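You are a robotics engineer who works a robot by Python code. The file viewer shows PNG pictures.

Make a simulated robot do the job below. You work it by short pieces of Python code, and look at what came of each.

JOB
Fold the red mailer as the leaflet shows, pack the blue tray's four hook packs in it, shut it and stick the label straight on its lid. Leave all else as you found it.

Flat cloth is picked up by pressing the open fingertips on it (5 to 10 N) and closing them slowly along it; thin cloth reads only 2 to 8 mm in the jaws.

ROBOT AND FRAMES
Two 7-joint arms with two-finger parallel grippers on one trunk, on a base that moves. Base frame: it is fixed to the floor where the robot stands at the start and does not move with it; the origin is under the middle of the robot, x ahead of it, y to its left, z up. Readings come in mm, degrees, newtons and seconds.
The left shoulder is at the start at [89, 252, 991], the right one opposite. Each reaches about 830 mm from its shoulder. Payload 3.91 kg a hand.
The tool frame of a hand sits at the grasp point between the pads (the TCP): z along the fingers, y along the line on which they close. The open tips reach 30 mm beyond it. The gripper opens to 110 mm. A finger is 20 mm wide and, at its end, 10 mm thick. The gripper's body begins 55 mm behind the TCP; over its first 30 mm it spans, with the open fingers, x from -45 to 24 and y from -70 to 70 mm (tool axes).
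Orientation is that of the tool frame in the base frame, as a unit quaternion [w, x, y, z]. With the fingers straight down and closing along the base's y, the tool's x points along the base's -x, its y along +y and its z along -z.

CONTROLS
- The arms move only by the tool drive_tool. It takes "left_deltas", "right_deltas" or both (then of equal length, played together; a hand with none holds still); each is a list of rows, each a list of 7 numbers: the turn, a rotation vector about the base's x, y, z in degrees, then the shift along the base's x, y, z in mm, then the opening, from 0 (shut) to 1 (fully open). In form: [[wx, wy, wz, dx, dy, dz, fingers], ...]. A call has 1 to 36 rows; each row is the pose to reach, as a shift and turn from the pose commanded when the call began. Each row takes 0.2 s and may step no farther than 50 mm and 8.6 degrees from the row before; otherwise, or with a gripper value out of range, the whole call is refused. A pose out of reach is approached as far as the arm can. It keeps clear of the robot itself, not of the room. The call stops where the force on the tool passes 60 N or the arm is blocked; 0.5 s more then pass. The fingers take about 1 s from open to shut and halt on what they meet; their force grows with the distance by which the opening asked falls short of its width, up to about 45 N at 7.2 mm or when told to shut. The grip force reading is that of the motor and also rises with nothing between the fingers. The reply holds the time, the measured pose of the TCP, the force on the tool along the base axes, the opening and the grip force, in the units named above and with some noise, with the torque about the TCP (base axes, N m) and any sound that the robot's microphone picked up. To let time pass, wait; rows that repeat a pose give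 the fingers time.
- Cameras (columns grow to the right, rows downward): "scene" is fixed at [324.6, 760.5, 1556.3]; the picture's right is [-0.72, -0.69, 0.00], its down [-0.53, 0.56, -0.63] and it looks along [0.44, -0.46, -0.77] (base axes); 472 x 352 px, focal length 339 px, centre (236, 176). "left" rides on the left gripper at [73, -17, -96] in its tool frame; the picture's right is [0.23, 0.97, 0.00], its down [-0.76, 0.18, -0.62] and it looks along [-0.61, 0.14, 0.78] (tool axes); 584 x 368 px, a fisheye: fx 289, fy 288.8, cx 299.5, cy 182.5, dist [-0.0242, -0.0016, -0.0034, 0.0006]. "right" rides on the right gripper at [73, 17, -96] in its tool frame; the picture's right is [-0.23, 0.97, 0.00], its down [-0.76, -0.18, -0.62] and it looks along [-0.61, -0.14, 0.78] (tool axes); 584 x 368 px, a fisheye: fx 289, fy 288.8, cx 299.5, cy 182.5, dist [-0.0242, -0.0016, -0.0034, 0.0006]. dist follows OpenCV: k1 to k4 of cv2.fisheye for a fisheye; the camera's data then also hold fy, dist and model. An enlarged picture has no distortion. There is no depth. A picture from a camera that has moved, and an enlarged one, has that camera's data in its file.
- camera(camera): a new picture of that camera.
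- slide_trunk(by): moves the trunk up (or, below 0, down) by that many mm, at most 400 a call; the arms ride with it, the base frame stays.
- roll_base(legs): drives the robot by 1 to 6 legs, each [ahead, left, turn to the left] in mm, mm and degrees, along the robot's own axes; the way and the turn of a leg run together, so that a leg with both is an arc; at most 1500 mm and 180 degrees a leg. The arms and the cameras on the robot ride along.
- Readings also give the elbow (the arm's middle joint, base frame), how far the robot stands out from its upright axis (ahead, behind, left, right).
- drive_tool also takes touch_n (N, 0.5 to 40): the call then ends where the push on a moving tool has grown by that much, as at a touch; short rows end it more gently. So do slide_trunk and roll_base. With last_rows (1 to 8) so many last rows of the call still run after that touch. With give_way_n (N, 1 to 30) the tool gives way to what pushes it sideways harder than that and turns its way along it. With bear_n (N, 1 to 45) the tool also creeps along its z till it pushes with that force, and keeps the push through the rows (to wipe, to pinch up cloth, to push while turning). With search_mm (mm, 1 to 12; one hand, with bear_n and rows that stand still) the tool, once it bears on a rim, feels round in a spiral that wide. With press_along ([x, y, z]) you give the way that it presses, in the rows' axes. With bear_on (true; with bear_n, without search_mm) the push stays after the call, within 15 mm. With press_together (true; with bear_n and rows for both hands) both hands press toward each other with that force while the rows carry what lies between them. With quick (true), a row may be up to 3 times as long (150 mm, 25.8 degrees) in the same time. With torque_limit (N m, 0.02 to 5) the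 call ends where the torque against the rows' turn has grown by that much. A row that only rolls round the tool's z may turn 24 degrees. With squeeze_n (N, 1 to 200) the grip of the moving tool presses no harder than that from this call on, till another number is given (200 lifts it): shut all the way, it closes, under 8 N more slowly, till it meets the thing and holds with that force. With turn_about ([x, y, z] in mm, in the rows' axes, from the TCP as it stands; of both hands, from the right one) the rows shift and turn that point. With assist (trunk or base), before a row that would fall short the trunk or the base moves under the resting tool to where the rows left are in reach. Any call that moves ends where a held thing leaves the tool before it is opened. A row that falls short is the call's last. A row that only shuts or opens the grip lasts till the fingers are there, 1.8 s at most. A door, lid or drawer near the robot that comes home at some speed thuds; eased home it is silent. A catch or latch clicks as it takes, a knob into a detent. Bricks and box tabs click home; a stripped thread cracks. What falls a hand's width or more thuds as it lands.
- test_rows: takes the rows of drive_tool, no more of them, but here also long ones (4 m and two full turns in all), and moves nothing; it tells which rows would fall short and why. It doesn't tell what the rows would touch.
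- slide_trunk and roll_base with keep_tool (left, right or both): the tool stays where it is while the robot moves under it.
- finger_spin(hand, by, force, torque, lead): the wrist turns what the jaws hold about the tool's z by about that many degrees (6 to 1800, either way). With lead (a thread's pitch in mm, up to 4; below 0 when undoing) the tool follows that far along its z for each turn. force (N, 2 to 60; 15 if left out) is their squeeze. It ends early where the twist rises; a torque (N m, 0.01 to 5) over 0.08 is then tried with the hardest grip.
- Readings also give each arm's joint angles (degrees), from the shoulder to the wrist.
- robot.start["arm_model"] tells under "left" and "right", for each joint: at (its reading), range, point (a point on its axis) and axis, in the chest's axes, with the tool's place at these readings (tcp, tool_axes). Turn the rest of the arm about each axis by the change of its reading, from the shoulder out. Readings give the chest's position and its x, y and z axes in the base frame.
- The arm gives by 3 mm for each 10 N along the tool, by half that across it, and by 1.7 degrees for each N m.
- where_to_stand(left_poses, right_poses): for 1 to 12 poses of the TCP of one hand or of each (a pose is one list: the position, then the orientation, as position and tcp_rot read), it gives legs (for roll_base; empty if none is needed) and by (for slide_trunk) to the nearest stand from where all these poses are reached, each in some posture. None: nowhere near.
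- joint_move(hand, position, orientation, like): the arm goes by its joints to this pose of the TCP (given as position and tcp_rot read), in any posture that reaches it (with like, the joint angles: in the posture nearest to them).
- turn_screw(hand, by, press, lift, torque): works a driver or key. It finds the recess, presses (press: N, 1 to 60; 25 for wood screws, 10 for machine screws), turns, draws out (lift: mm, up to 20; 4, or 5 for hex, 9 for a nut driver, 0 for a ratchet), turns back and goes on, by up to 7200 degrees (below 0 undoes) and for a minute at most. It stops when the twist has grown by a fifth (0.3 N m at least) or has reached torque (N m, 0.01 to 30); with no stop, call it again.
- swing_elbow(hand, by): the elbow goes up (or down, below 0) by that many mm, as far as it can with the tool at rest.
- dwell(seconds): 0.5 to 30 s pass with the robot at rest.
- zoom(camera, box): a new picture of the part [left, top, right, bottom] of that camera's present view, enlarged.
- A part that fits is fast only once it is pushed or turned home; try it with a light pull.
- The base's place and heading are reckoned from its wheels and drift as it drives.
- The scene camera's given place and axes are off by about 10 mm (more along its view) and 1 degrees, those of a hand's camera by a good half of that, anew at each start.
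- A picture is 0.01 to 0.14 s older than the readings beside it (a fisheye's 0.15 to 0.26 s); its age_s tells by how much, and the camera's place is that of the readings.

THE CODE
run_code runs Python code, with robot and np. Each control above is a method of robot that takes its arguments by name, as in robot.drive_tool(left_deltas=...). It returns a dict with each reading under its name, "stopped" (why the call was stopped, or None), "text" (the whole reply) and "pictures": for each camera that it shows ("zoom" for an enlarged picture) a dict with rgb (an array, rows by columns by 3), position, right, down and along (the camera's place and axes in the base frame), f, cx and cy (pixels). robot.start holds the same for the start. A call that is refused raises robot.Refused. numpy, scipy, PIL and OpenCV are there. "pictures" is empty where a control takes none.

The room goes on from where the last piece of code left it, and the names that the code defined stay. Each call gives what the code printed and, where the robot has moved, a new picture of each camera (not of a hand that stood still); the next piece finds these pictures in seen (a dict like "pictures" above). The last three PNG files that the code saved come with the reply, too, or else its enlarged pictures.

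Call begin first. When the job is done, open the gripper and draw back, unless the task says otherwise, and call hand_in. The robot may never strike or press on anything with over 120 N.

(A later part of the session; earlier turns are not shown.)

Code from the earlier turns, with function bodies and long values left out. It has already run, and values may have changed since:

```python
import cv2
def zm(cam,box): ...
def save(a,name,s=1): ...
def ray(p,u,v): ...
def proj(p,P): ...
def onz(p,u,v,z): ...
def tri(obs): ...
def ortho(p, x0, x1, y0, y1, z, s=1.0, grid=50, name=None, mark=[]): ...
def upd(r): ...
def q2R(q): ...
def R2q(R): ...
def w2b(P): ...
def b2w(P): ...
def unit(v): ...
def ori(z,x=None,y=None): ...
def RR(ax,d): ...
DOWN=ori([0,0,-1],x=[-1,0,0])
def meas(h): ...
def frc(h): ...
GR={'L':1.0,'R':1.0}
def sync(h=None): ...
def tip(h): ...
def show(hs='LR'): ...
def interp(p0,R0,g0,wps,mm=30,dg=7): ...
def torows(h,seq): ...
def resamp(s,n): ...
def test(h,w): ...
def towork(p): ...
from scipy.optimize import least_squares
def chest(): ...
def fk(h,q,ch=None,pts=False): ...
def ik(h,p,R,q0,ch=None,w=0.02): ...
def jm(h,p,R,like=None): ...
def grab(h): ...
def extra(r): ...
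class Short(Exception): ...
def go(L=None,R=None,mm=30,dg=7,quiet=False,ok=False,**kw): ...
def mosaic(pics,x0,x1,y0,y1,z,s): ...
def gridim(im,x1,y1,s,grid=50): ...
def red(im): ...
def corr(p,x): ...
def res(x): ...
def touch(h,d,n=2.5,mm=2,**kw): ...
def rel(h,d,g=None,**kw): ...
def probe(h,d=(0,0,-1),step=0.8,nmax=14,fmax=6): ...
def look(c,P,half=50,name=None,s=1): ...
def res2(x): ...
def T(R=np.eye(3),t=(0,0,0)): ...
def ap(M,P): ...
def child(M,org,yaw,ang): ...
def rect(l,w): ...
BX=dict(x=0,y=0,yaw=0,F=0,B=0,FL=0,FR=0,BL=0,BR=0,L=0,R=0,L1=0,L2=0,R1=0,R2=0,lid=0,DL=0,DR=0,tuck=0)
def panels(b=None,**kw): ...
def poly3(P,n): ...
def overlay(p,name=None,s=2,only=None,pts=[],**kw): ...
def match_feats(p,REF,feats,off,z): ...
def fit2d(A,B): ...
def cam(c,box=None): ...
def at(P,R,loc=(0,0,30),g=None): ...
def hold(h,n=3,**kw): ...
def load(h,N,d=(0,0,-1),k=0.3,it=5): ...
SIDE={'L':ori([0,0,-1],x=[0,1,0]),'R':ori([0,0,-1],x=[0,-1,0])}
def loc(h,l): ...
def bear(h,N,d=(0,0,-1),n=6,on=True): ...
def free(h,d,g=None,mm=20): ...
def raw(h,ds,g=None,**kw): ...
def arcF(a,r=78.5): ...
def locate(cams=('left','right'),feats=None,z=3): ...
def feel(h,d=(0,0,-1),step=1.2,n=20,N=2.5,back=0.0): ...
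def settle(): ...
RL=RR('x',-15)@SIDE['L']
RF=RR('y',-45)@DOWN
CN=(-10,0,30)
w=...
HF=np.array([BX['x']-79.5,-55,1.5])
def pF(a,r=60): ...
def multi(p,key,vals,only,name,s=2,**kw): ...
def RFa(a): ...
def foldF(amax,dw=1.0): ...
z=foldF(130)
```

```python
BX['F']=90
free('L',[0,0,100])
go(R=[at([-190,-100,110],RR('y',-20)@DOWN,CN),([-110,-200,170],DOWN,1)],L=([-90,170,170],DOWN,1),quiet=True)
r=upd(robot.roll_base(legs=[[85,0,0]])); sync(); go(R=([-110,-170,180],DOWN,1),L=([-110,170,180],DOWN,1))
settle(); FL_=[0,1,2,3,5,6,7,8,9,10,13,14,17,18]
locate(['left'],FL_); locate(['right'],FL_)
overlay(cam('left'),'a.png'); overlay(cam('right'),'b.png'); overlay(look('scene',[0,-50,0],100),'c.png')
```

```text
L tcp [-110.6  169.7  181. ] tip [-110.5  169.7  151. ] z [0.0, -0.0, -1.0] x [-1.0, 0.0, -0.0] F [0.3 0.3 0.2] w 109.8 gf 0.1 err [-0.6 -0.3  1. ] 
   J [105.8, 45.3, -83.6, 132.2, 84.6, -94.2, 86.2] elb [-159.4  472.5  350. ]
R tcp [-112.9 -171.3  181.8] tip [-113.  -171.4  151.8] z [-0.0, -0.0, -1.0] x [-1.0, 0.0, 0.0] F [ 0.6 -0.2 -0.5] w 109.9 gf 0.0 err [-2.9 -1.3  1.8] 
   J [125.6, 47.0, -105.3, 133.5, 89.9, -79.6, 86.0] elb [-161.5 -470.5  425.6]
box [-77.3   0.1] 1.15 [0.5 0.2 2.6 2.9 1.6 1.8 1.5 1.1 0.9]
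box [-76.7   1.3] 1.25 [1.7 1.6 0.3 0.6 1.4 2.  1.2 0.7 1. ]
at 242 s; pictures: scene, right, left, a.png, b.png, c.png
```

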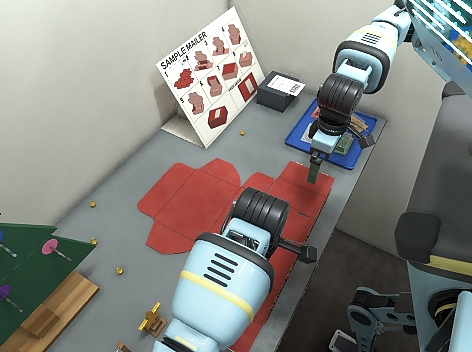

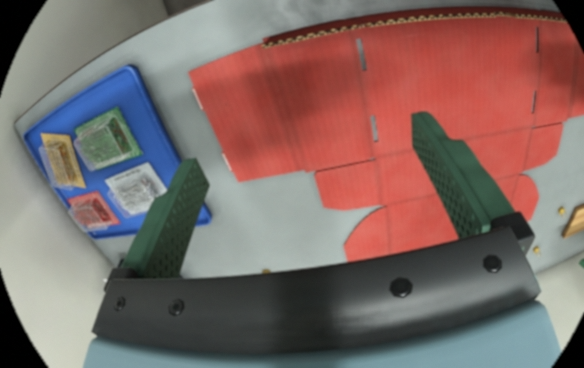

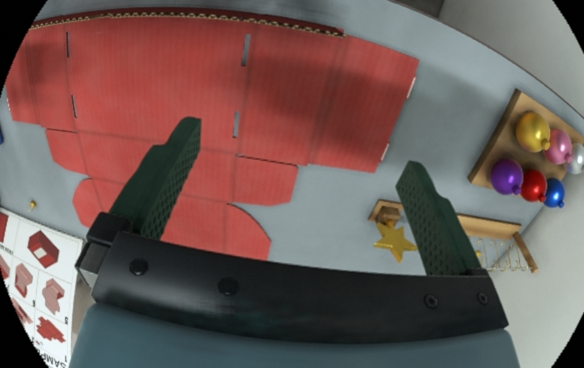

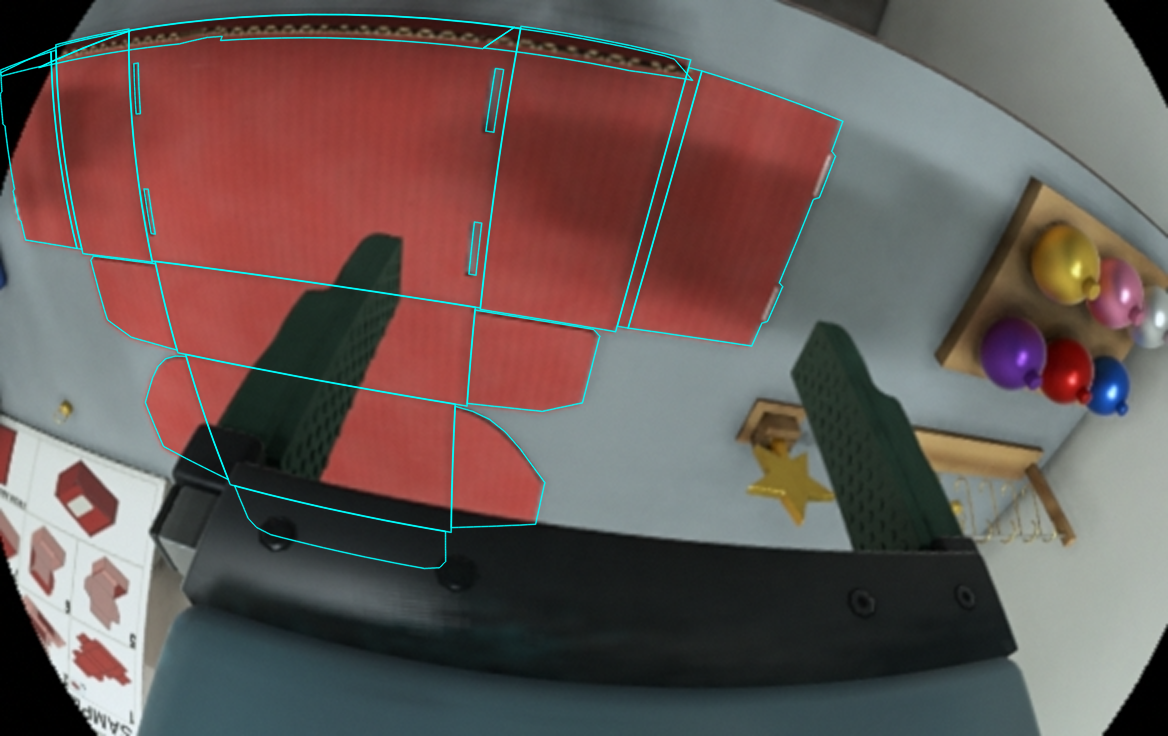

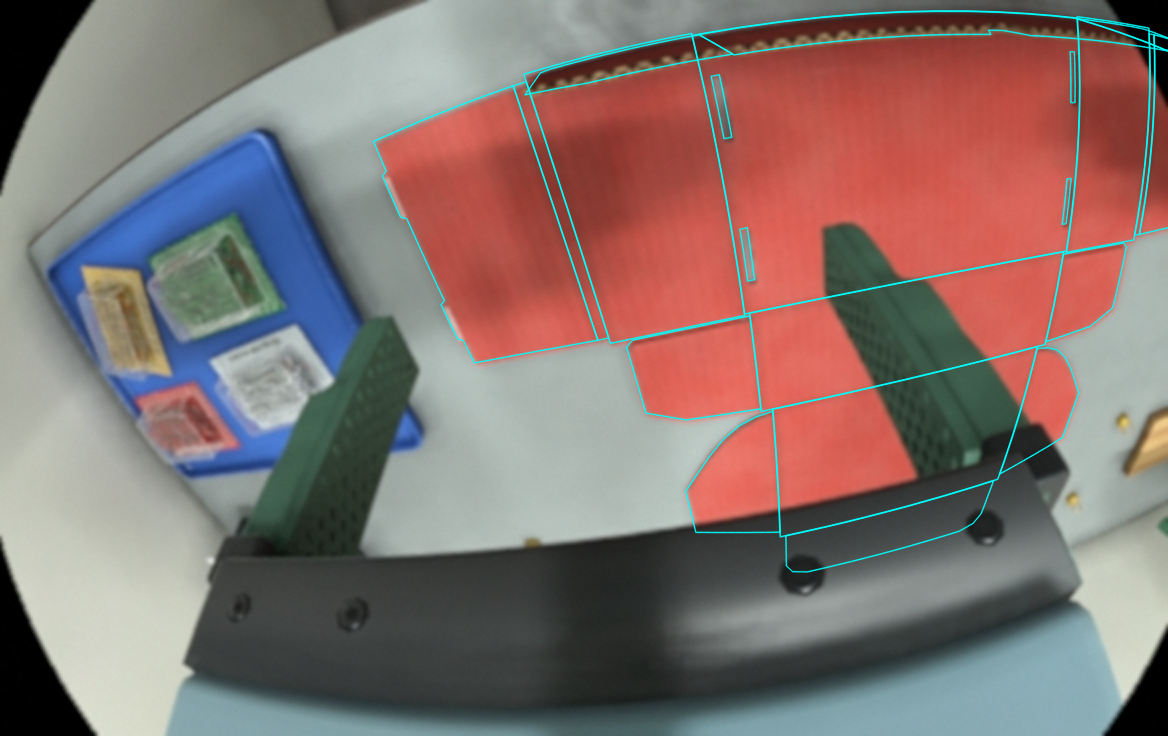

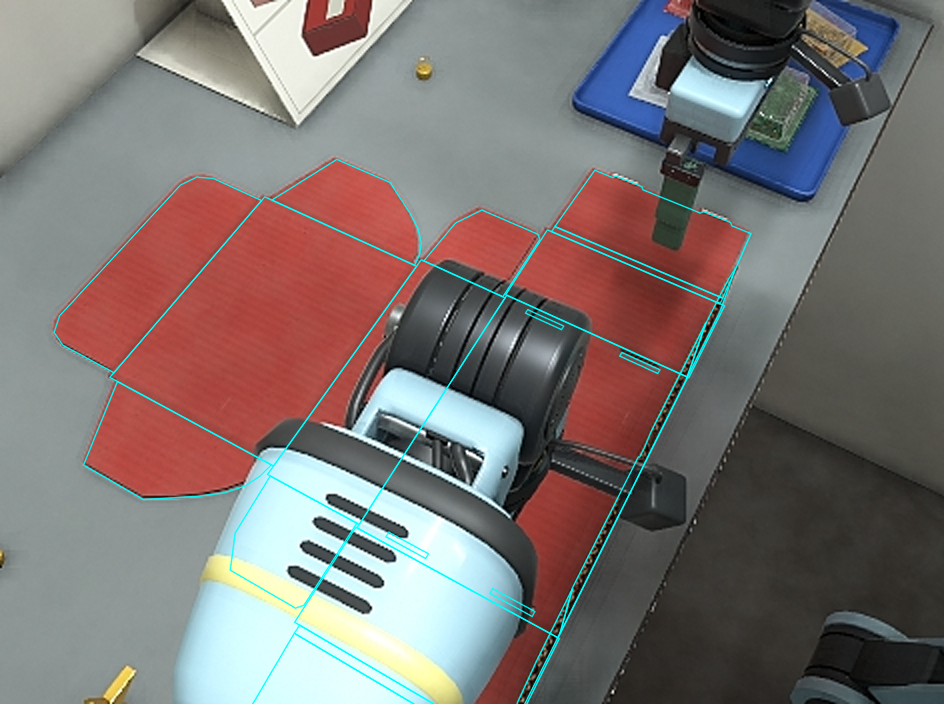

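```python
from matplotlib.path import Path as _P
```

```text
Traceback (most recent call last):
  File "code45", line 1, in <module>
    from matplotlib.path import Path as _P
ModuleNotFoundError: No module named 'matplotlib'
at 242 s; pictures: none, as the robot has not moved
```

```python
def boxpts(x0,x1,y0,y1,z0,z1,st=6):
    g=[np.linspace(a,b,max(2,int(abs(b-a)/st)+1)) for a,b in((x0,x1),(y0,y1),(z0,z1))]
    P=np.stack(np.meshgrid(*g,indexing='ij'),-1); m=np.ones(P.shape[:3],bool); m[1:-1,1:-1,1:-1]=False; return P[m]
_sp=np.random.RandomState(0).randn(500,3); _sp/=np.linalg.norm(_sp,axis=1)[:,None]
def handpts(h,g):
    w=g*55; s=-1 if h=='L' else 1; D={}
    for n,k in(('f+',1),('f-',-1)):
        D[n]=np.vstack([boxpts(-10,10,k*w,k*(w+10),8,30,3),boxpts(-11,11,k*w,k*(w+15),-45,8,4),boxpts(-13,13,k*w,k*(w+18),-58,-45,4)])
    th=np.linspace(0,6.28,40)
    D['body']=np.vstack([boxpts(-24,24,-70,70,-112,-55),boxpts(-45,-24,-18,18,-112,-60)])
    D['wrist']=np.vstack([np.c_[43*np.cos(th),43*np.sin(th),np.full(40,z)] for z in(-115,-125,-135,-145)]+[_sp*62+[0,0,-190]])
    Rc=np.array([[-0.23*s,0.97,0],[-0.76,-0.18*s,-0.62],[-0.61,-0.14*s,0.78]]).T
    D['cam']=np.vstack([boxpts(-17,17,-17,17,-32,4)@Rc.T+[73,17*s,-96],np.linspace([80,17*s,-110],[35,0,-135],8)])
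    return D
def polydist(Q,pl):
    pl=np.array(pl,float); A=pl; B=np.roll(pl,-1,0); q=Q[:,None,:2]; d=B-A
    t=np.clip(((q-A)*d).sum(-1)/(d*d).sum(-1),0,1); e=np.linalg.norm(q-A-t[...,None]*d,axis=-1).min(1)
    c=((A[:,1]>q[...,1])!=(B[:,1]>q[...,1]))&(q[...,0]<A[:,0]+(q[...,1]-A[:,1])*d[:,0]/np.where(d[:,1]==0,1e-9,d[:,1]))
    e[c.sum(1)%2==1]=0; return np.hypot(e,Q[:,2])
OBST={'table':(-205.5,470,-640,700,-40,0),'star':(20,70,288,362,0,95),'rack':(20,75,385,620,0,100),'baubles':(-170,-30,415,640,0,85),'tray':(-175,62,-600,-340,0,42),'disp':(95,230,-570,-430,0,80),'capR':(185,210,-325,-298,0,28),'capL':(190,216,261,287,0,28),'leaf0':(260,330,-560,-183,0,120),'leaf1':(300,470,-560,-183,100,340),'tree':(190,330,340,700,0,500)}
def clear(h,p,R,g=None,lim=12,other=None,**kw):
    g=GR[h] if g is None else g; P=panels(**kw); out=[]
    for n,pts in handpts(h,g).items():
        W=p+pts@R.T
        for k,(M,pl) in P.items():
            if k.startswith('slot'): continue
            d=polydist((W-M[:3,3])@M[:3,:3],pl).min()-1.5
            if d<lim: out.append('%s/%s %.0f'%(n,k,d))
        for k,b in OBST.items():
            lo=np.array(b[::2]); hi=np.array(b[1::2]); d=np.linalg.norm(np.maximum(0,np.maximum(lo-W,W-hi)),axis=1).min()
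            if d<lim: out.append('%s/%s %.0f'%(n,k,d))
        if other is not None:
            from scipy.spatial import cKDTree
            oh='L' if h=='R' else 'R'; op,oR,og=other
            for k,q in handpts(oh,GR[oh] if og is None else og).items():
                d=cKDTree(op+q@oR.T).query(W)[0].min()
                if d<lim+8: out.append('%s/other %s %.0f'%(n,k,d))
    return out
def MB(): return T(RR('z',BX['yaw']),[BX['x'],BX['y'],0])
def B(P): return ap(MB(),P)
def BR(R): return RR('z',BX['yaw'])@R
RD=ori([0.25,0.78,-0.57],x=[0,0,1])
for a,lid in((10,0),(30,15),(60,23),(85,23)):
    P=panels(B=a,lid=lid); c=ap(P['lid'][0],[92,-145,-12]); print(a,c,clear('R',*at(c,RD,g=0),B=a,lid=lid,DR=25))
test('R',[at([100,-230,100],RD,g=0),at(B([250,-210,14]),RD),at(B([250,-145,14]),RD),at(B([150,-145,150]),RD),at(B([50,-145,170]),RD)])
RG=BR(SIDE['L']); gp=B([-80.5,35,60])
test('L',[(gp+[0,0,70],RG),(gp,RG),(gp+[-20,0,50],RR('y',-20)@RG)])
```

```text
10 [ 176.9 -138.2   19. ] ['f+/DR 5', 'f+/table 11', 'f-/DR 0', 'f-/table 11']
30 [ 148.3 -138.9   97.3] ['f+/DR 8', 'f-/DR -1']
60 [  68.8 -140.6  159.7] ['f-/DR 9']
85 [  -4.1 -142.2  171.4] []
every row is in reach
every row is in reach
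at 242 s; pictures: scene
```

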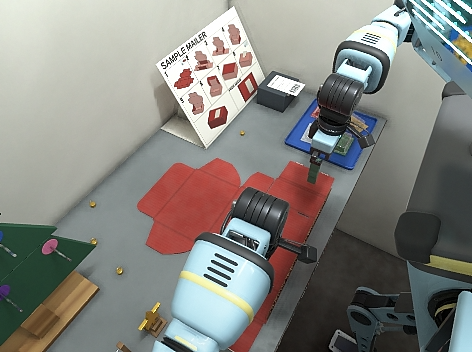

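```python
go(R=[at([20,-220,130],RD,g=0),at(B([250,-205,60]),RD),at(B([250,-205,13]),RD)])
go(L=[(gp+[0,0,80],RG,0.35),(gp,RG,0.35)])
go(L=[(gp,RG,0)]*2,squeeze_n=25)
hp=B([-79.5,35,1.5])
def about(p,R,c,Rr,d=(0,0,0)): return (c+Rr@(p-c)+np.asarray(d,float),Rr@R)
ax=BR(np.eye(3))[:,1]
go(L=[about(gp,RG,hp,RR(ax,-8),[0,0,15]),about(gp,RG,hp,RR(ax,-20),[0,0,40])],mm=8,dg=3); settle()
look('right',B([230,-170,30]),150,'a.png',1.5); look('scene',[50,0,30],110,'b.png',2)
```

```text
R tcp [ 168.3 -221.4   32.1] tip [ 175.8 -197.9   15. ] z [0.25, 0.78, -0.57] x [0.17, 0.54, 0.82] F [0.5 0.5 1. ] w 0.0 gf 34.5 err [-1.9  0.3  2. ] 
   J [87.7, 37.4, -84.2, 53.1, 141.2, -49.5, 89.4] elb [-159.  -424.6  260.3]
L tcp [-158.7   34.4   62. ] tip [-158.8   34.5   32. ] z [-0.0, 0.0, -1.0] x [-0.02, 1.0, 0.0] F [ 0.3 -0.7 -1.1] w 38.0 gf 0.0 err [-0.8 -0.1  2. ] 
   J [97.7, 18.6, -100.4, 121.5, 67.4, -85.5, 16.2] elb [-106.4  333.   287.6]
L tcp [-158.8   34.4   62.2] tip [-158.9   34.4   32.2] z [-0.0, 0.0, -1.0] x [-0.02, 1.0, 0.0] F [0.2 0.3 0.2] w 2.6 gf 27.7 err [-0.9 -0.1  2.2] 
   J [97.7, 18.6, -100.4, 121.6, 67.4, -85.6, 16.3] elb [-106.4  333.   287.6]
L tcp [-178.3   33.7   96.8] tip [-168.1   33.8   68.6] z [0.34, 0.0, -0.94] x [-0.02, 1.0, -0.0] F [-0.6 -0.6 -0.1] w 2.6 gf 27.8 err [-0.4 -0.4  0.7] 
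   J [102.4, 12.2, -105.3, 134.7, 52.0, -98.2, 35.3] elb [-90.2 299.6 304.7]
at 257 s; pictures: scene, right, left, a.png, b.png
```

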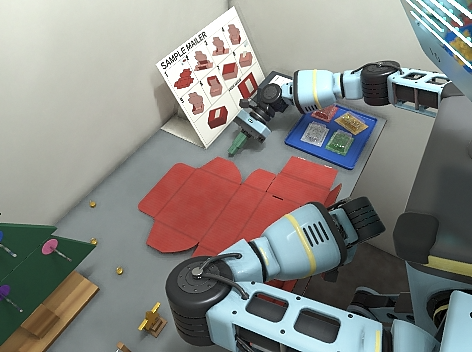

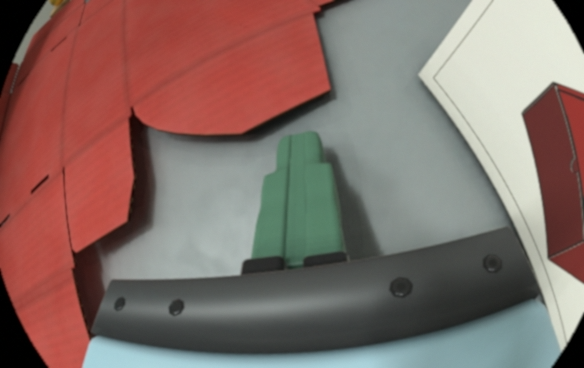

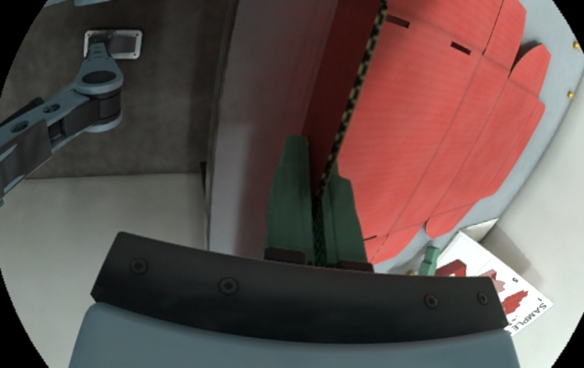

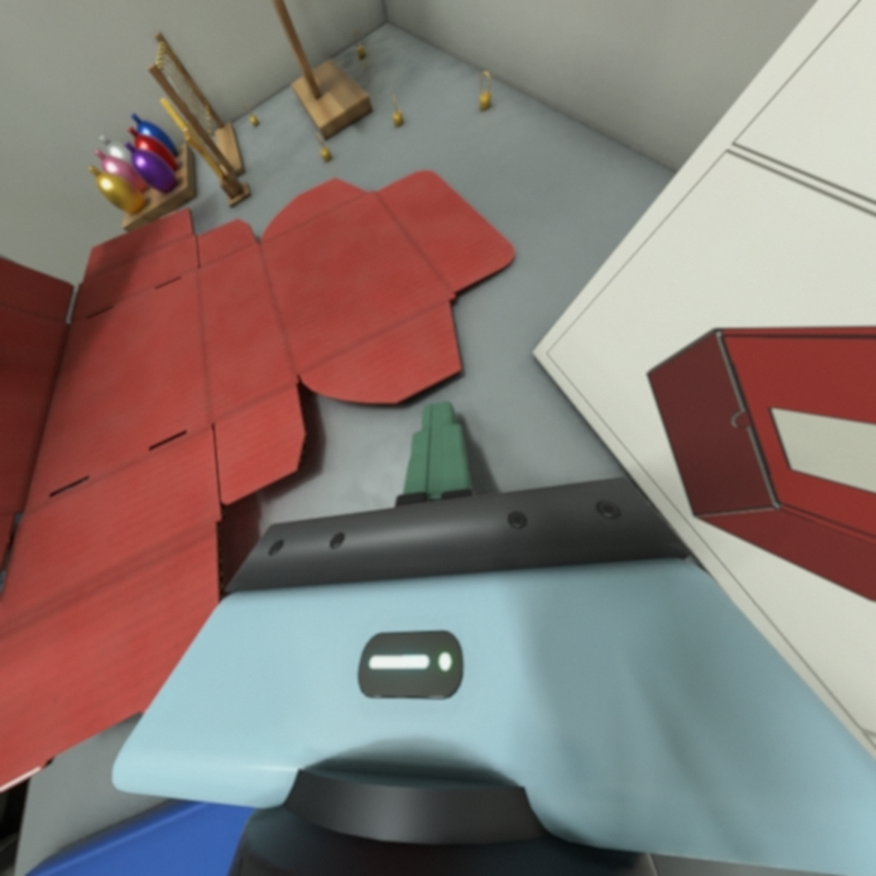

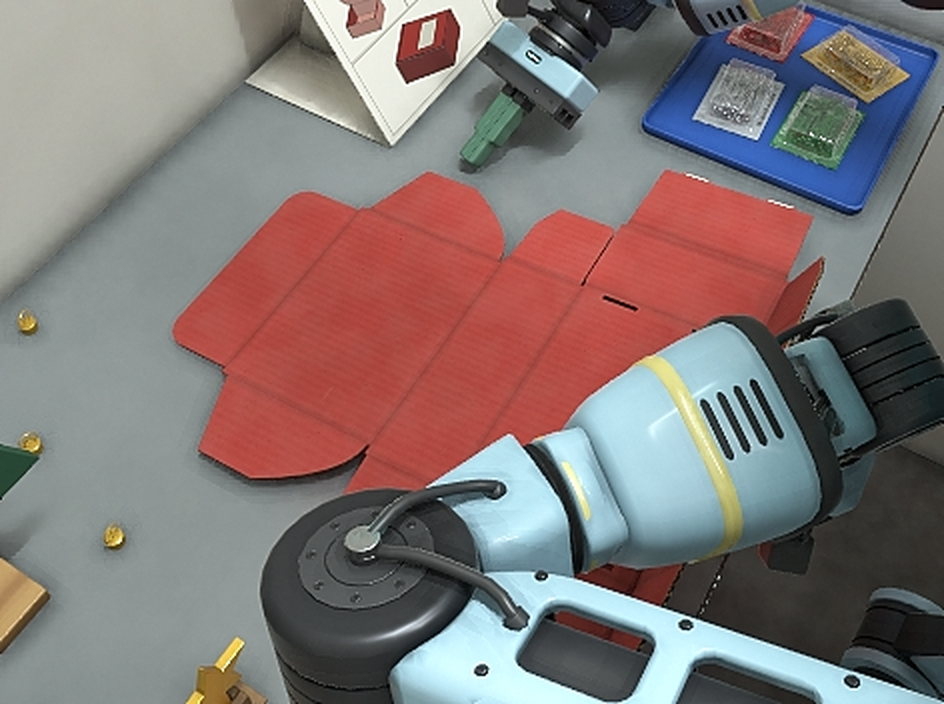

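```python
p1,R1=about(gp,RG,hp,RR(ax,-25),[5,0,85])
p2,R2=about(p1,R1,hp+[5,0,85],RR('x',-6))
test('L',[(p1,R1),(p2,R2)])
go(L=[(p1,R1),(p2,R2)],mm=8,dg=3); settle()
za=look('right',B([240,-170,30]),70,'a.png',1.5); zb=look('scene',B([220,-170,30]),35,'b.png',2)
```

```text
every row is in reach
L tcp [-178.7   39.6  139.5] tip [-166.    37.1  112.4] z [0.42, -0.09, -0.9] x [-0.02, 0.99, -0.1] F [ 0.2  0.2 -0.7] w 2.6 gf 27.7 err [-1.1  0.1  0.6] 
   J [111.9, 12.7, -106.6, 142.2, 51.9, -95.1, 43.9] elb [-83.5 302.2 361.5]
at 259 s; pictures: scene, left, a.png, b.png
```

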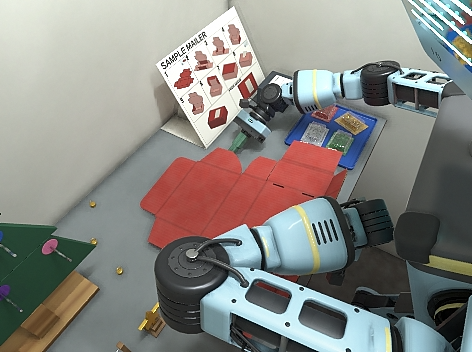

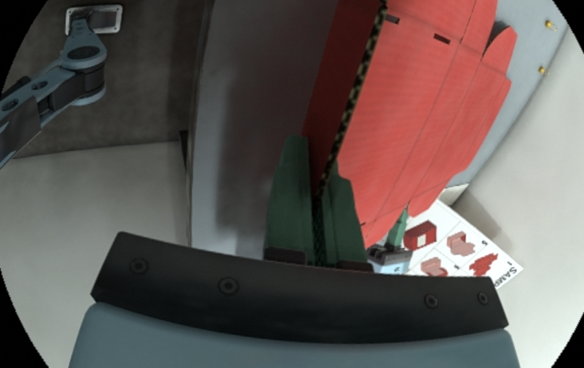

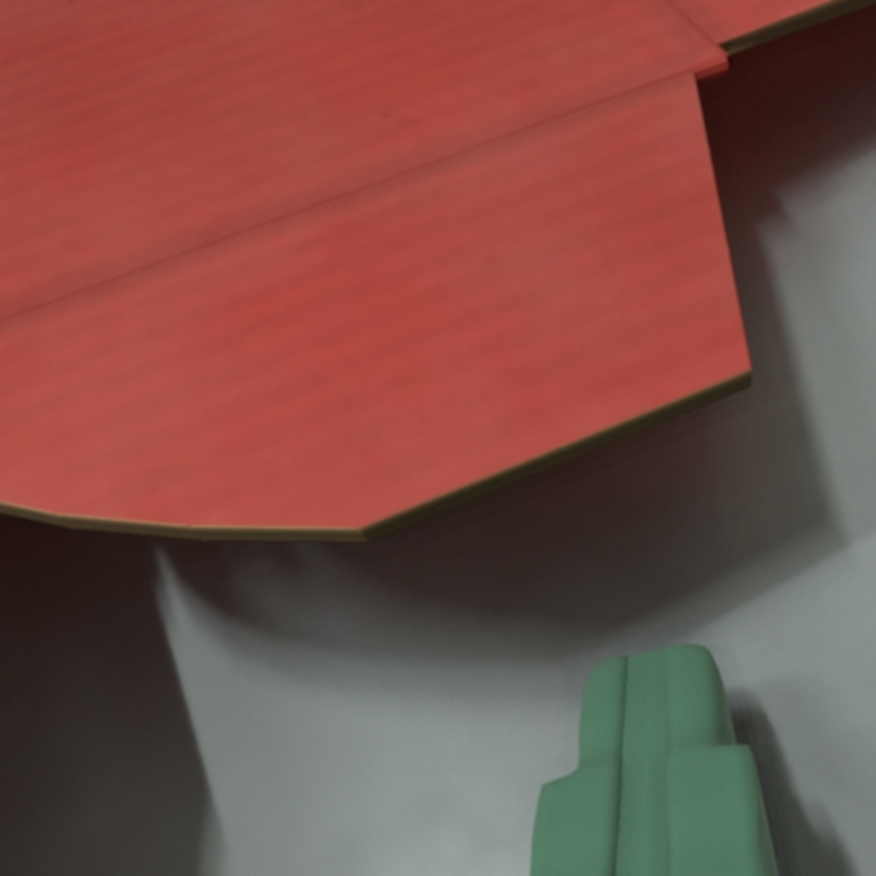

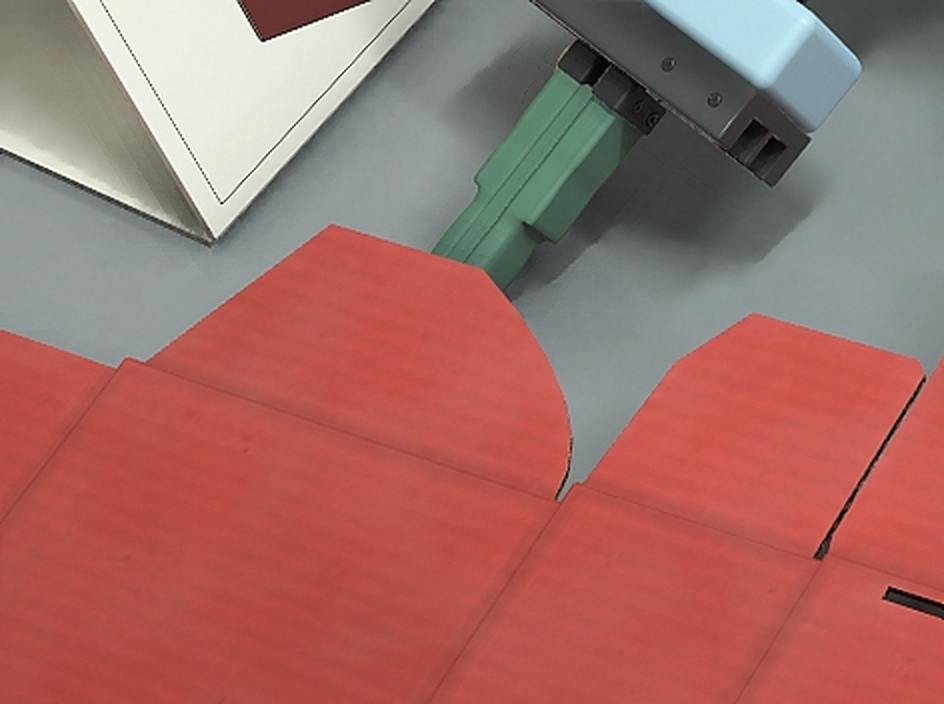

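```python
c1=tri([(za,750/1.5,372/1.5),(zb,332/2,224/2)]); c2=tri([(za,365/1.5,528/1.5),(zb,483/2,268/2)]); print(c1,c2)
if min(c1[0][2],c2[0][2])>25:
    go(R=at(B([255,-138,12]),RD),mm=10)
    go(L=[(p1,R1),about(gp,RG,hp,RR(ax,-12),[0,0,25]),(gp+[0,0,3],RG),(gp,RG)],mm=10,dg=3)
    go(L=[(gp,RG,0.35)]*2,quiet=True); rel('L',[0,0,70])
    settle(); look('scene',[50,0,30],110,'b.png',2)
```

```text
(array([ 207.7, -176.8,   44.8]), [0.7, 0.7]) (array([ 153.1, -177.6,   54.4]), [0.8, 0.8])
R tcp [ 172.4 -155.8   30.5] tip [ 179.9 -132.4   13.4] z [0.25, 0.78, -0.57] x [0.17, 0.54, 0.82] F [ 0.3 -0.3  0.1] w 0.0 gf 34.4 err [-1.4 -1.3  1.4] 
   J [88.2, 32.5, -85.4, 56.0, 137.3, -43.1, 95.8] elb [-146.6 -399.8  256.2]
L tcp [-158.7   35.2   62.1] tip [-158.6   35.1   32.1] z [0.0, -0.0, -1.0] x [-0.02, 1.0, -0.0] F [0.7 0.7 2.5] w 2.6 gf 27.7 err [-0.8  0.6  2.1] 
   J [104.2, 17.1, -106.4, 121.9, 69.9, -79.4, 19.3] elb [-93.7 330.8 319. ]
L tcp [-158.5   36.4  133.2] tip [-158.4   36.3  103.2] z [0.0, -0.0, -1.0] x [-0.02, 1.0, -0.0] F [-1.  -0.6  0.2] w 38.5 gf 0.0 err [-0.6  1.8  3.2] 
   J [111.5, 18.0, -99.5, 126.5, 80.2, -83.6, 20.5] elb [-87.4 330.9 362.3]
at 267 s; pictures: scene, right, left, b.png
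```

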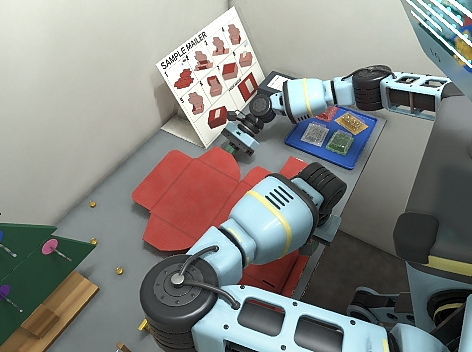

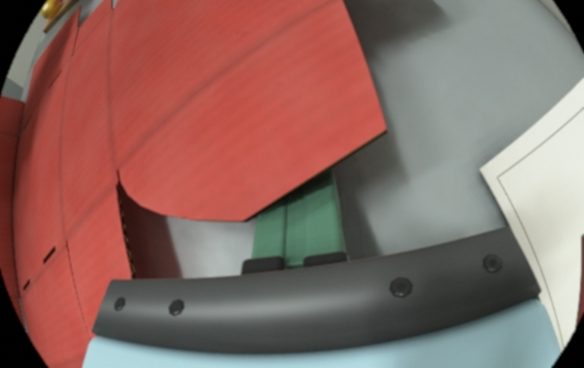

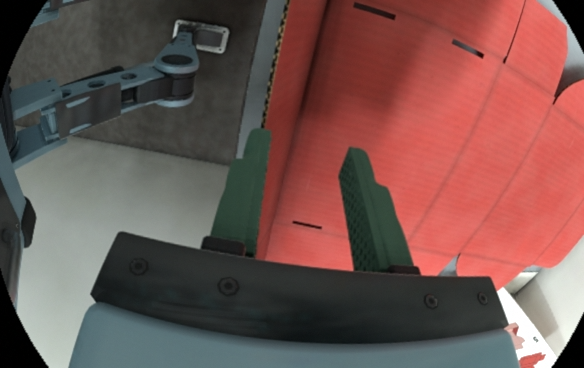

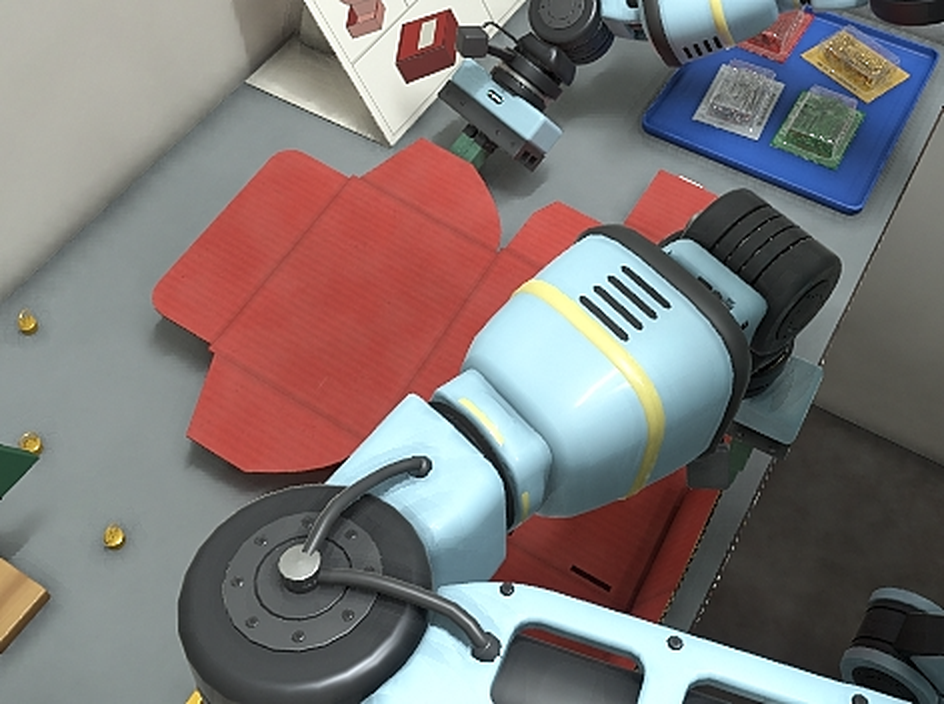

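```python
RH=BR(RR('y',-6)@DOWN)
hl=at(B([-15,10,10]),RH,g=0.9)
def tipB(a,lid): return ap(panels(B=a,lid=lid)['lid'][0],[95,-138,-22])
for a,lid in((45,20),(70,23),(90,23),(100,23)):
    print(a,tipB(a,lid),clear('L',*hl,B=a,lid=lid,DR=25),clear('R',*at(tipB(a,lid),RD,g=0),B=a,lid=lid,DR=25,other=hl))
go(L=[at(B([-15,10,110]),RH,g=0.9),hl]); bear('L',20,n=8); settle(); locate(['left'],[0,1,2,3])
```

```text
45 [ 122.1 -132.4  134. ] ['f+/floor 6', 'f+/table 9', 'f-/floor 6', 'f-/table 9'] ['f-/DR 6']
70 [  50.  -134.   171.7] ['f+/floor 6', 'f+/table 9', 'f-/floor 6', 'f-/table 9'] []
90 [ -11.  -135.3  176.5] ['f+/floor 6', 'f+/table 9', 'f-/floor 6', 'f-/table 9', 'wrist/lid -1', 'wrist/tuck -1'] []
100 [ -41.3 -136.   170.9] ['f+/floor 6', 'f+/table 9', 'f-/floor 6', 'f-/table 9', 'body/lid -1', 'wrist/lid -1', 'wrist/tuck -1'] []
L tcp [-96.1  10.3  40.9] tip [-93.   10.3  11.1] z [0.1, 0.0, -0.99] x [-0.99, -0.02, -0.1] F [ 0.1 -0.5  0.3] w 98.6 gf 0.1 err [-1.1 -0.6  1.1] 
   J [98.7, 14.4, -101.8, 109.9, 63.2, -82.1, 100.7] elb [-99.1 311.2 289.3]
L bear tip [-92.2  10.6   3.6] F [ 0.2  3.3 19.3]
box [-74.7   5.4] 0.0 [0.]
at 273 s; pictures: scene, left
```

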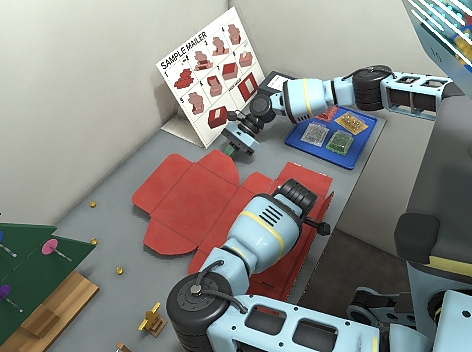

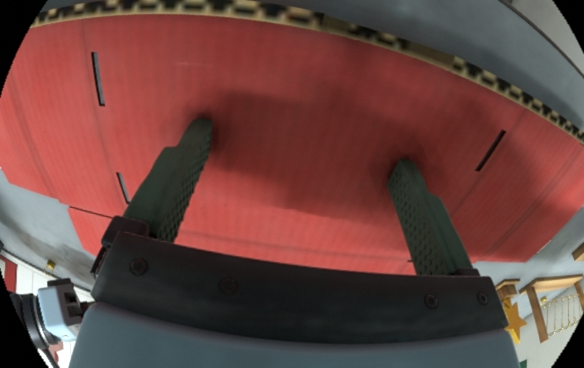

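```python
BX.update(x=-76.7,y=1.3,yaw=1.25)
for a,lid in((20,8),(32,15),(45,20),(58,22),(70,23),(82,23)):
    go(R=[at(tipB(a,lid),RD)],quiet=True,mm=10); hold('R'); print(a,tip('R'),frc('R'),frc('L'))
overlay(look('scene',[0,0,100],110),'a.png',B=78,lid=20,DR=20); overlay(cam('left'),'b.png',B=78,lid=20,DR=20)
```

```text
20 [ 172.8 -131.6   54.5] [ 0.5 -1.  -1.7] [ 0.9  3.8 20.2]
32 [ 152.3 -132.7  100. ] [-1.4 -0.9 -2.5] [ 1.6  3.2 20.1]
45 [ 121.2 -132.   136.3] [ 0.8 -0.1 -2.6] [ 0.8  3.9 20.1]
58 [  83.8 -134.5  159.3] [ 1.5 -0.7 -1.5] [ 1.5  3.3 21.1]
70 [  48.4 -133.7  172.4] [ 0.4 -0.5 -2. ] [ 1.5  2.3 20.2]
82 [  12.3 -136.3  179.2] [ 1.1 -0.6 -1.8] [ 0.6  2.  21.5]
at 285 s; pictures: scene, right, a.png, b.png
```

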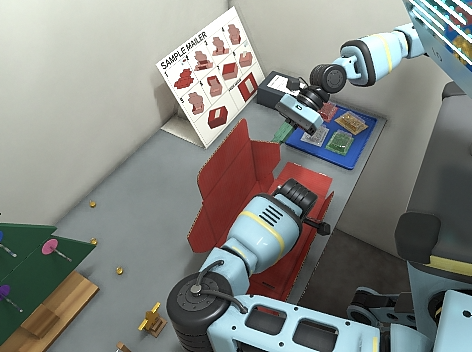

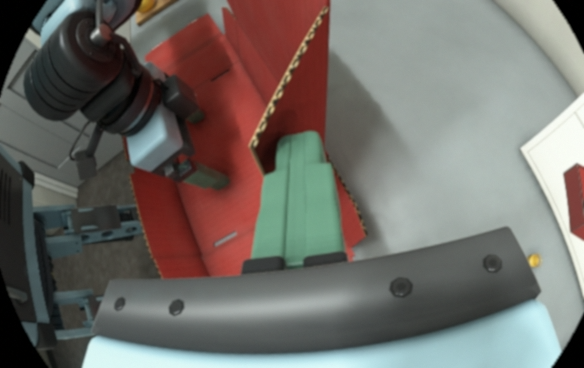

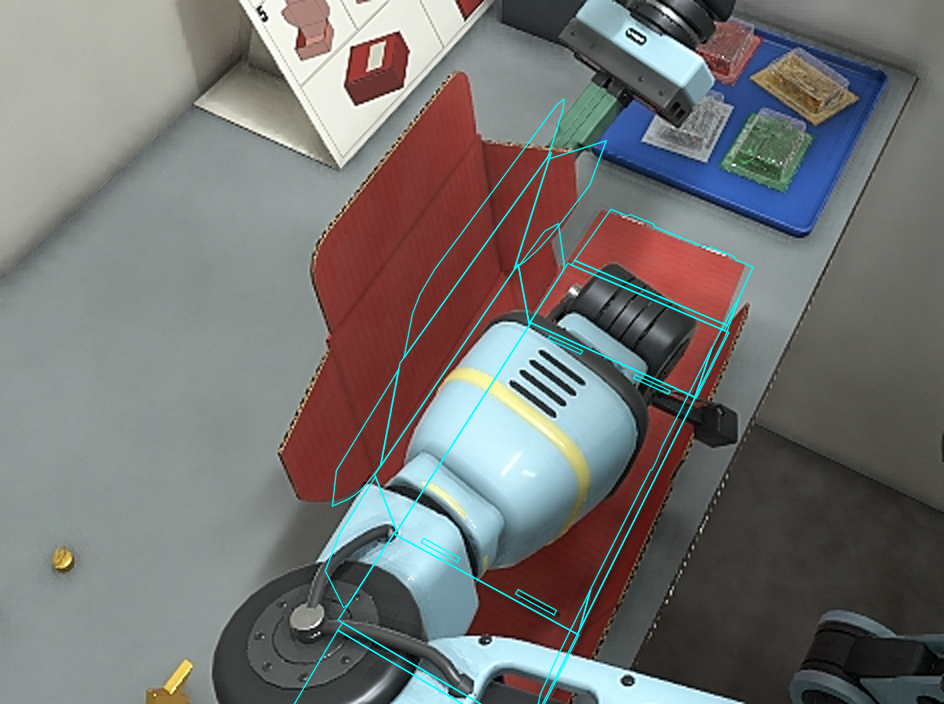

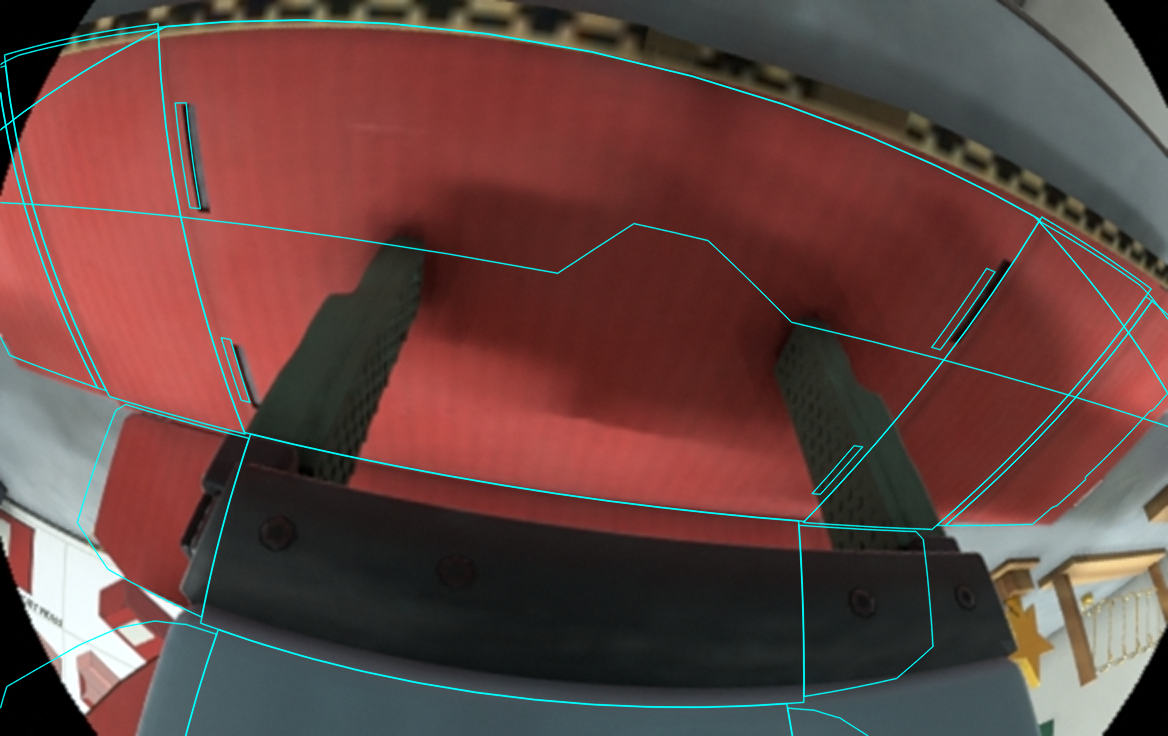

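```python
PIC={}
_ov=overlay
def overlay(p,name=None,s=2,**kw):
    if name: PIC[name[0]]=(p,s)
    return _ov(p,name,s,**kw)
def fit(keys,obs,commit=True):
    # obs: (pickey,u,v,panel,(lx,ly[,lz]))
    def f(v):
        P=panels(**dict(zip(keys,v))); e=[]
        for k,u,w,n,l in obs:
            p,s=PIC[k]; l=list(l)+[0]*(3-len(l)); e+=list(proj(p,ap(P[n][0],l))*s+(s-1)/2-[u,w])
        return np.array(e)
    s_=least_squares(f,[BX[k] for k in keys]); d=dict(zip(keys,[round(float(a),1) for a in s_.x])); print(d,'res',s_.fun.round(0))
    if commit: BX.update(d)
    return d
PIC['a']=(look('scene',[0,0,100],110),2); PIC['b']=(cam('left'),2)
fit(['x','y','yaw'],[('b',196,156,'floor',(-41.7,-112.5,1)),('b',244,374,'floor',(41.7,-112.5,1)),('b',978,306,'floor',(-41.7,112.5,1))])
BX.update(B=70,lid=10,DR=40)
fit(['B','lid','DR','DL'],[('a',482,140,'lid',(154.5,-108)),('a',330,342,'lid',(154.5,108)),('a',578,152,'DR',(70,123)),('a',279,455,'DL',(70,-123)),('a',297,497,'DL',(70,-67)),('a',497,272,'lid',(0,-108))])
overlay(PIC['a'][0],'a.png'); overlay(cam('right'),'c.png')
```

```text
{'x': -79.2, 'y': 5.7, 'yaw': 1.9} res [-1.  0.  1. -0.  1.  1.]
{'B': 66.8, 'lid': 17.0, 'DR': 52.9, 'DL': 1.7} res [ 3. -4. -1. -1. -2.  1.  1. -2. -0.  1. -1. -0.]
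at 285 s; pictures: a.png, c.png
```

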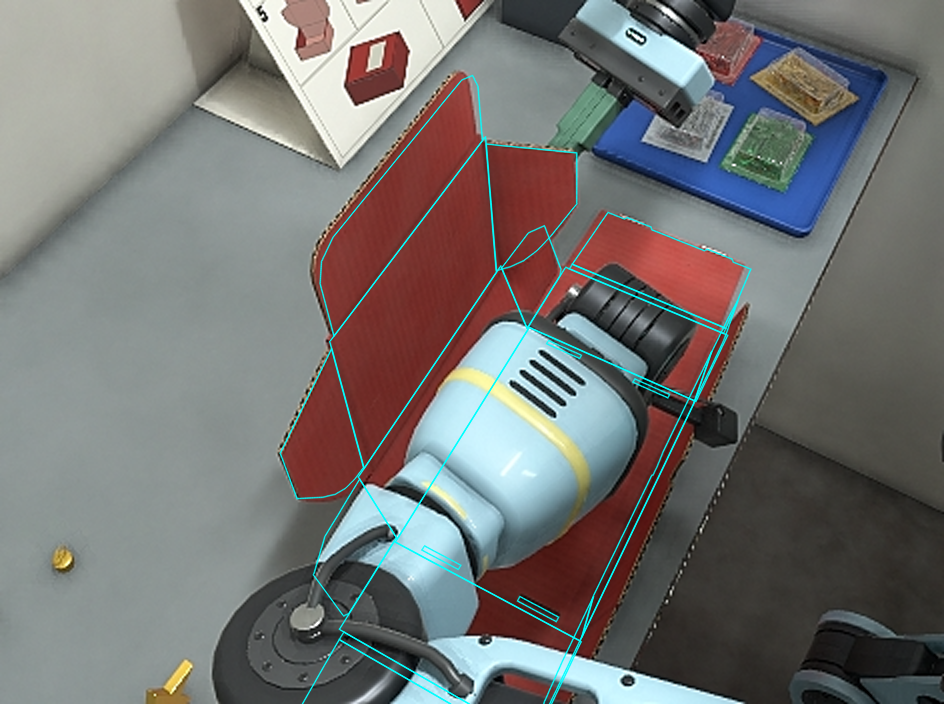

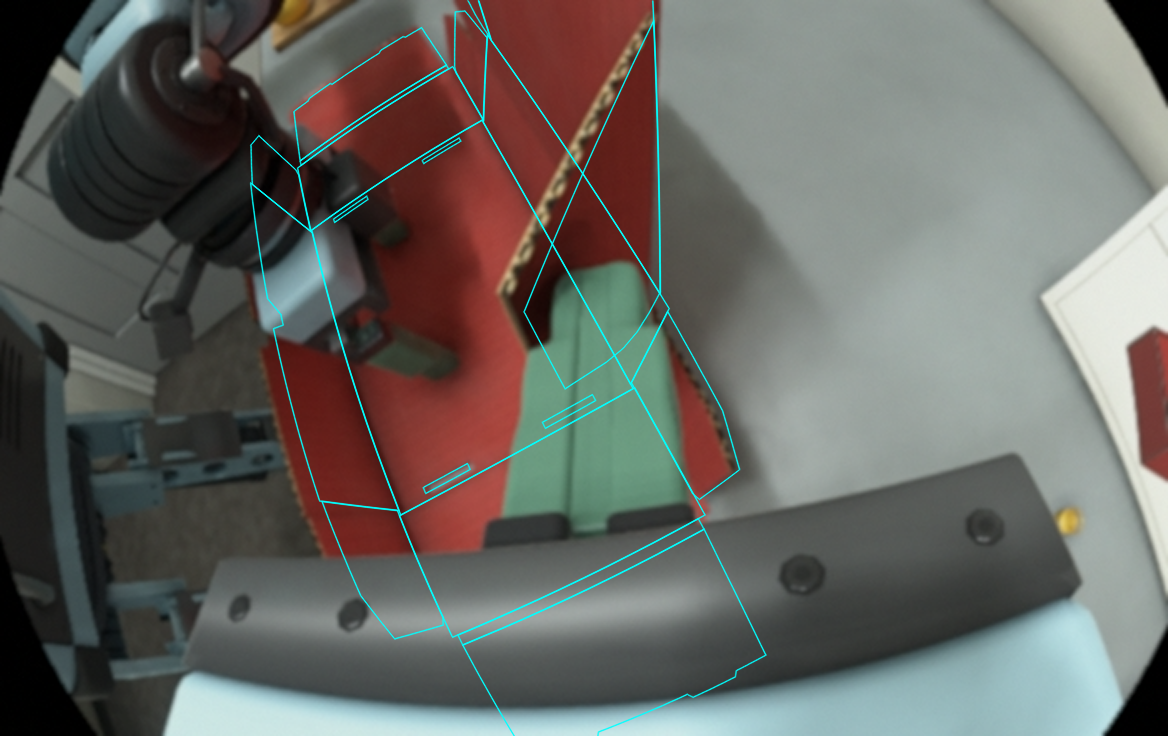

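```python
for a,lid in((70,20),(58,15),(45,8),(32,0),(22,-5)):
    go(R=[at(tipB(a,lid),RD)],quiet=True,mm=15)
hold('R'); print(frc('R'))
overlay(look('scene',[0,0,100],110),'a.png',B=25,lid=-5,DR=15); overlay(cam('right'),'c.png',B=25,lid=-5,DR=15)
```

```text
[ 0.9  0.8 -0.9]
at 292 s; pictures: scene, right, a.png, c.png
```

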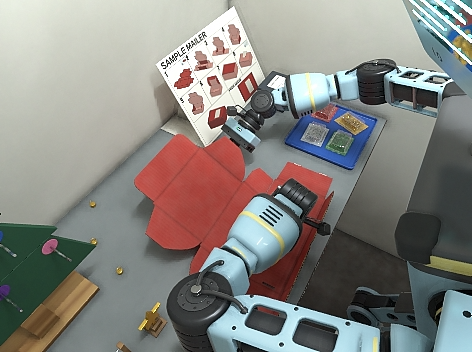

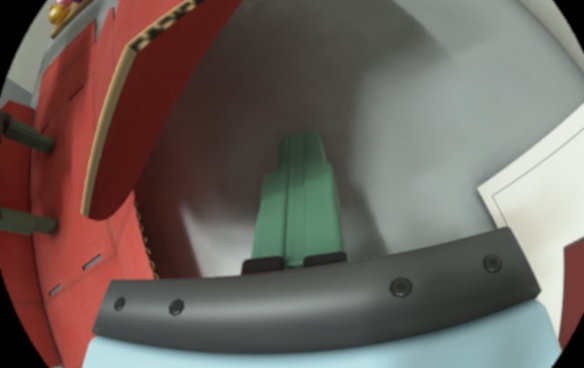

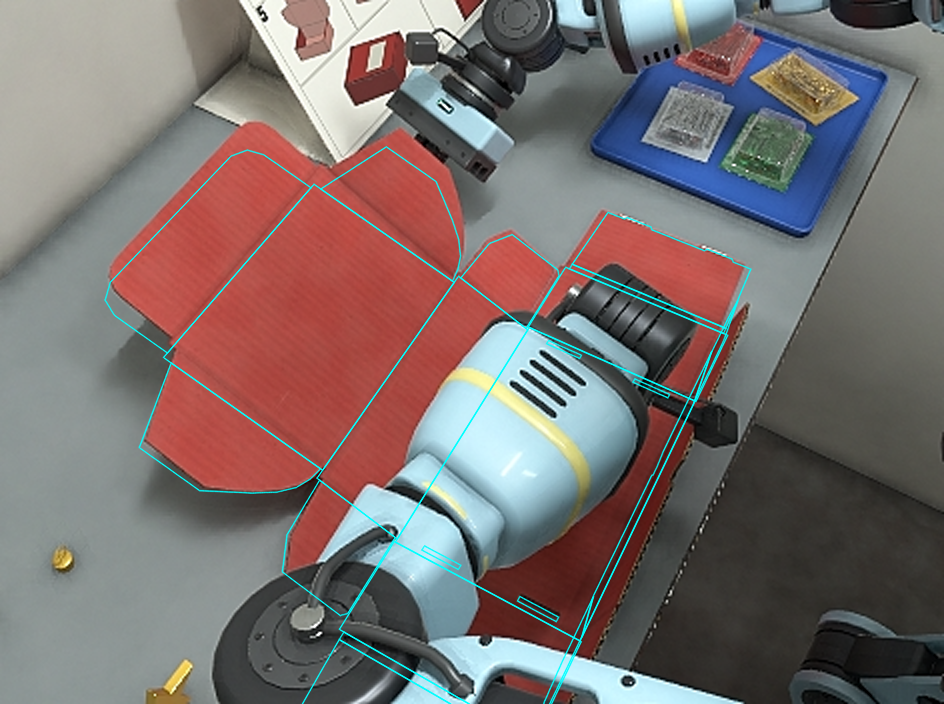

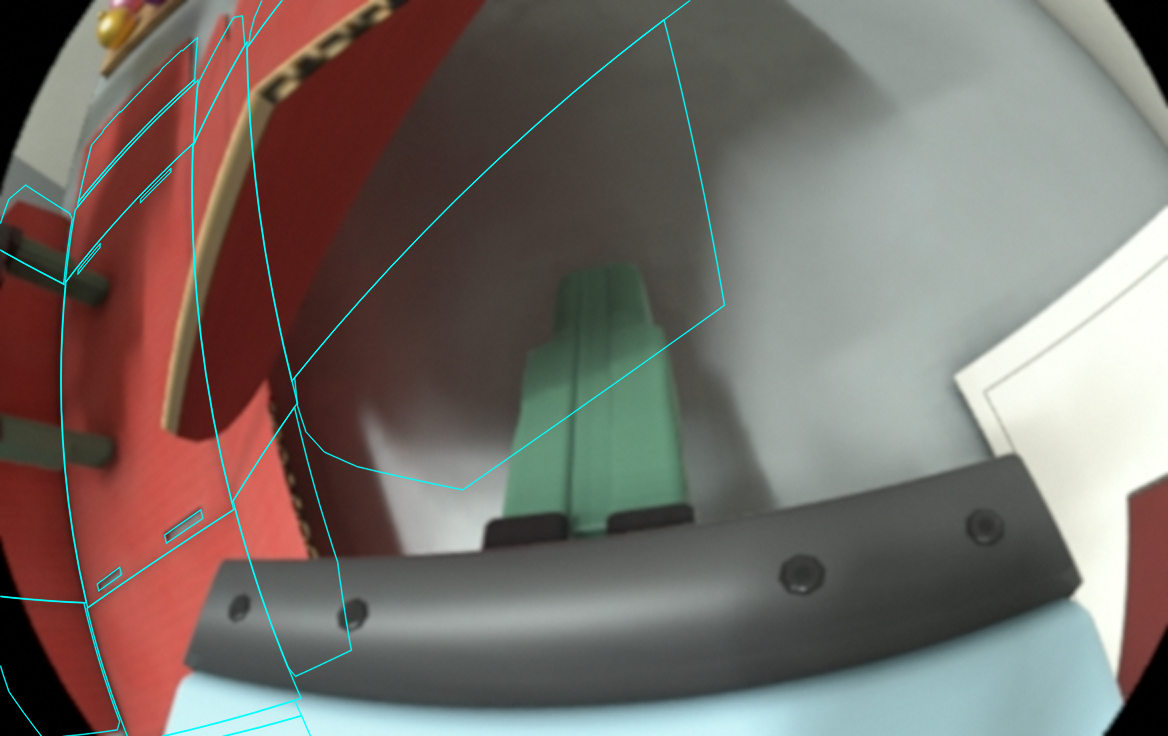

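```python
BX.update(B=26,lid=0,DR=30,tuck=0)
fit(['B','lid','DR','DL','tuck'],[('a',327,164,'lid',(154.5,-108)),('a',172,343,'lid',(154.5,108)),('a',402,129,'DR',(70,123)),('a',146,440,'DL',(70,-123)),('a',199,489,'DL',(70,-67)),('a',457,273,'lid',(0,-108)),('c',262,92,'DR',(70,123)),('c',170,428,'DR',(70,67)),('a',111,284,'tuck',(58,102))])
overlay(PIC['a'][0],'a.png')
```

```text
{'B': 29.6, 'lid': 0.9, 'DR': 45.2, 'DL': -8.1, 'tuck': 0.7} res [-2.  1. -1. -1.  2.  0. -4. -0.  2. -2. -0.  6.  2.  5. -6. -4.  5.  3.]
at 292 s; pictures: a.png
```

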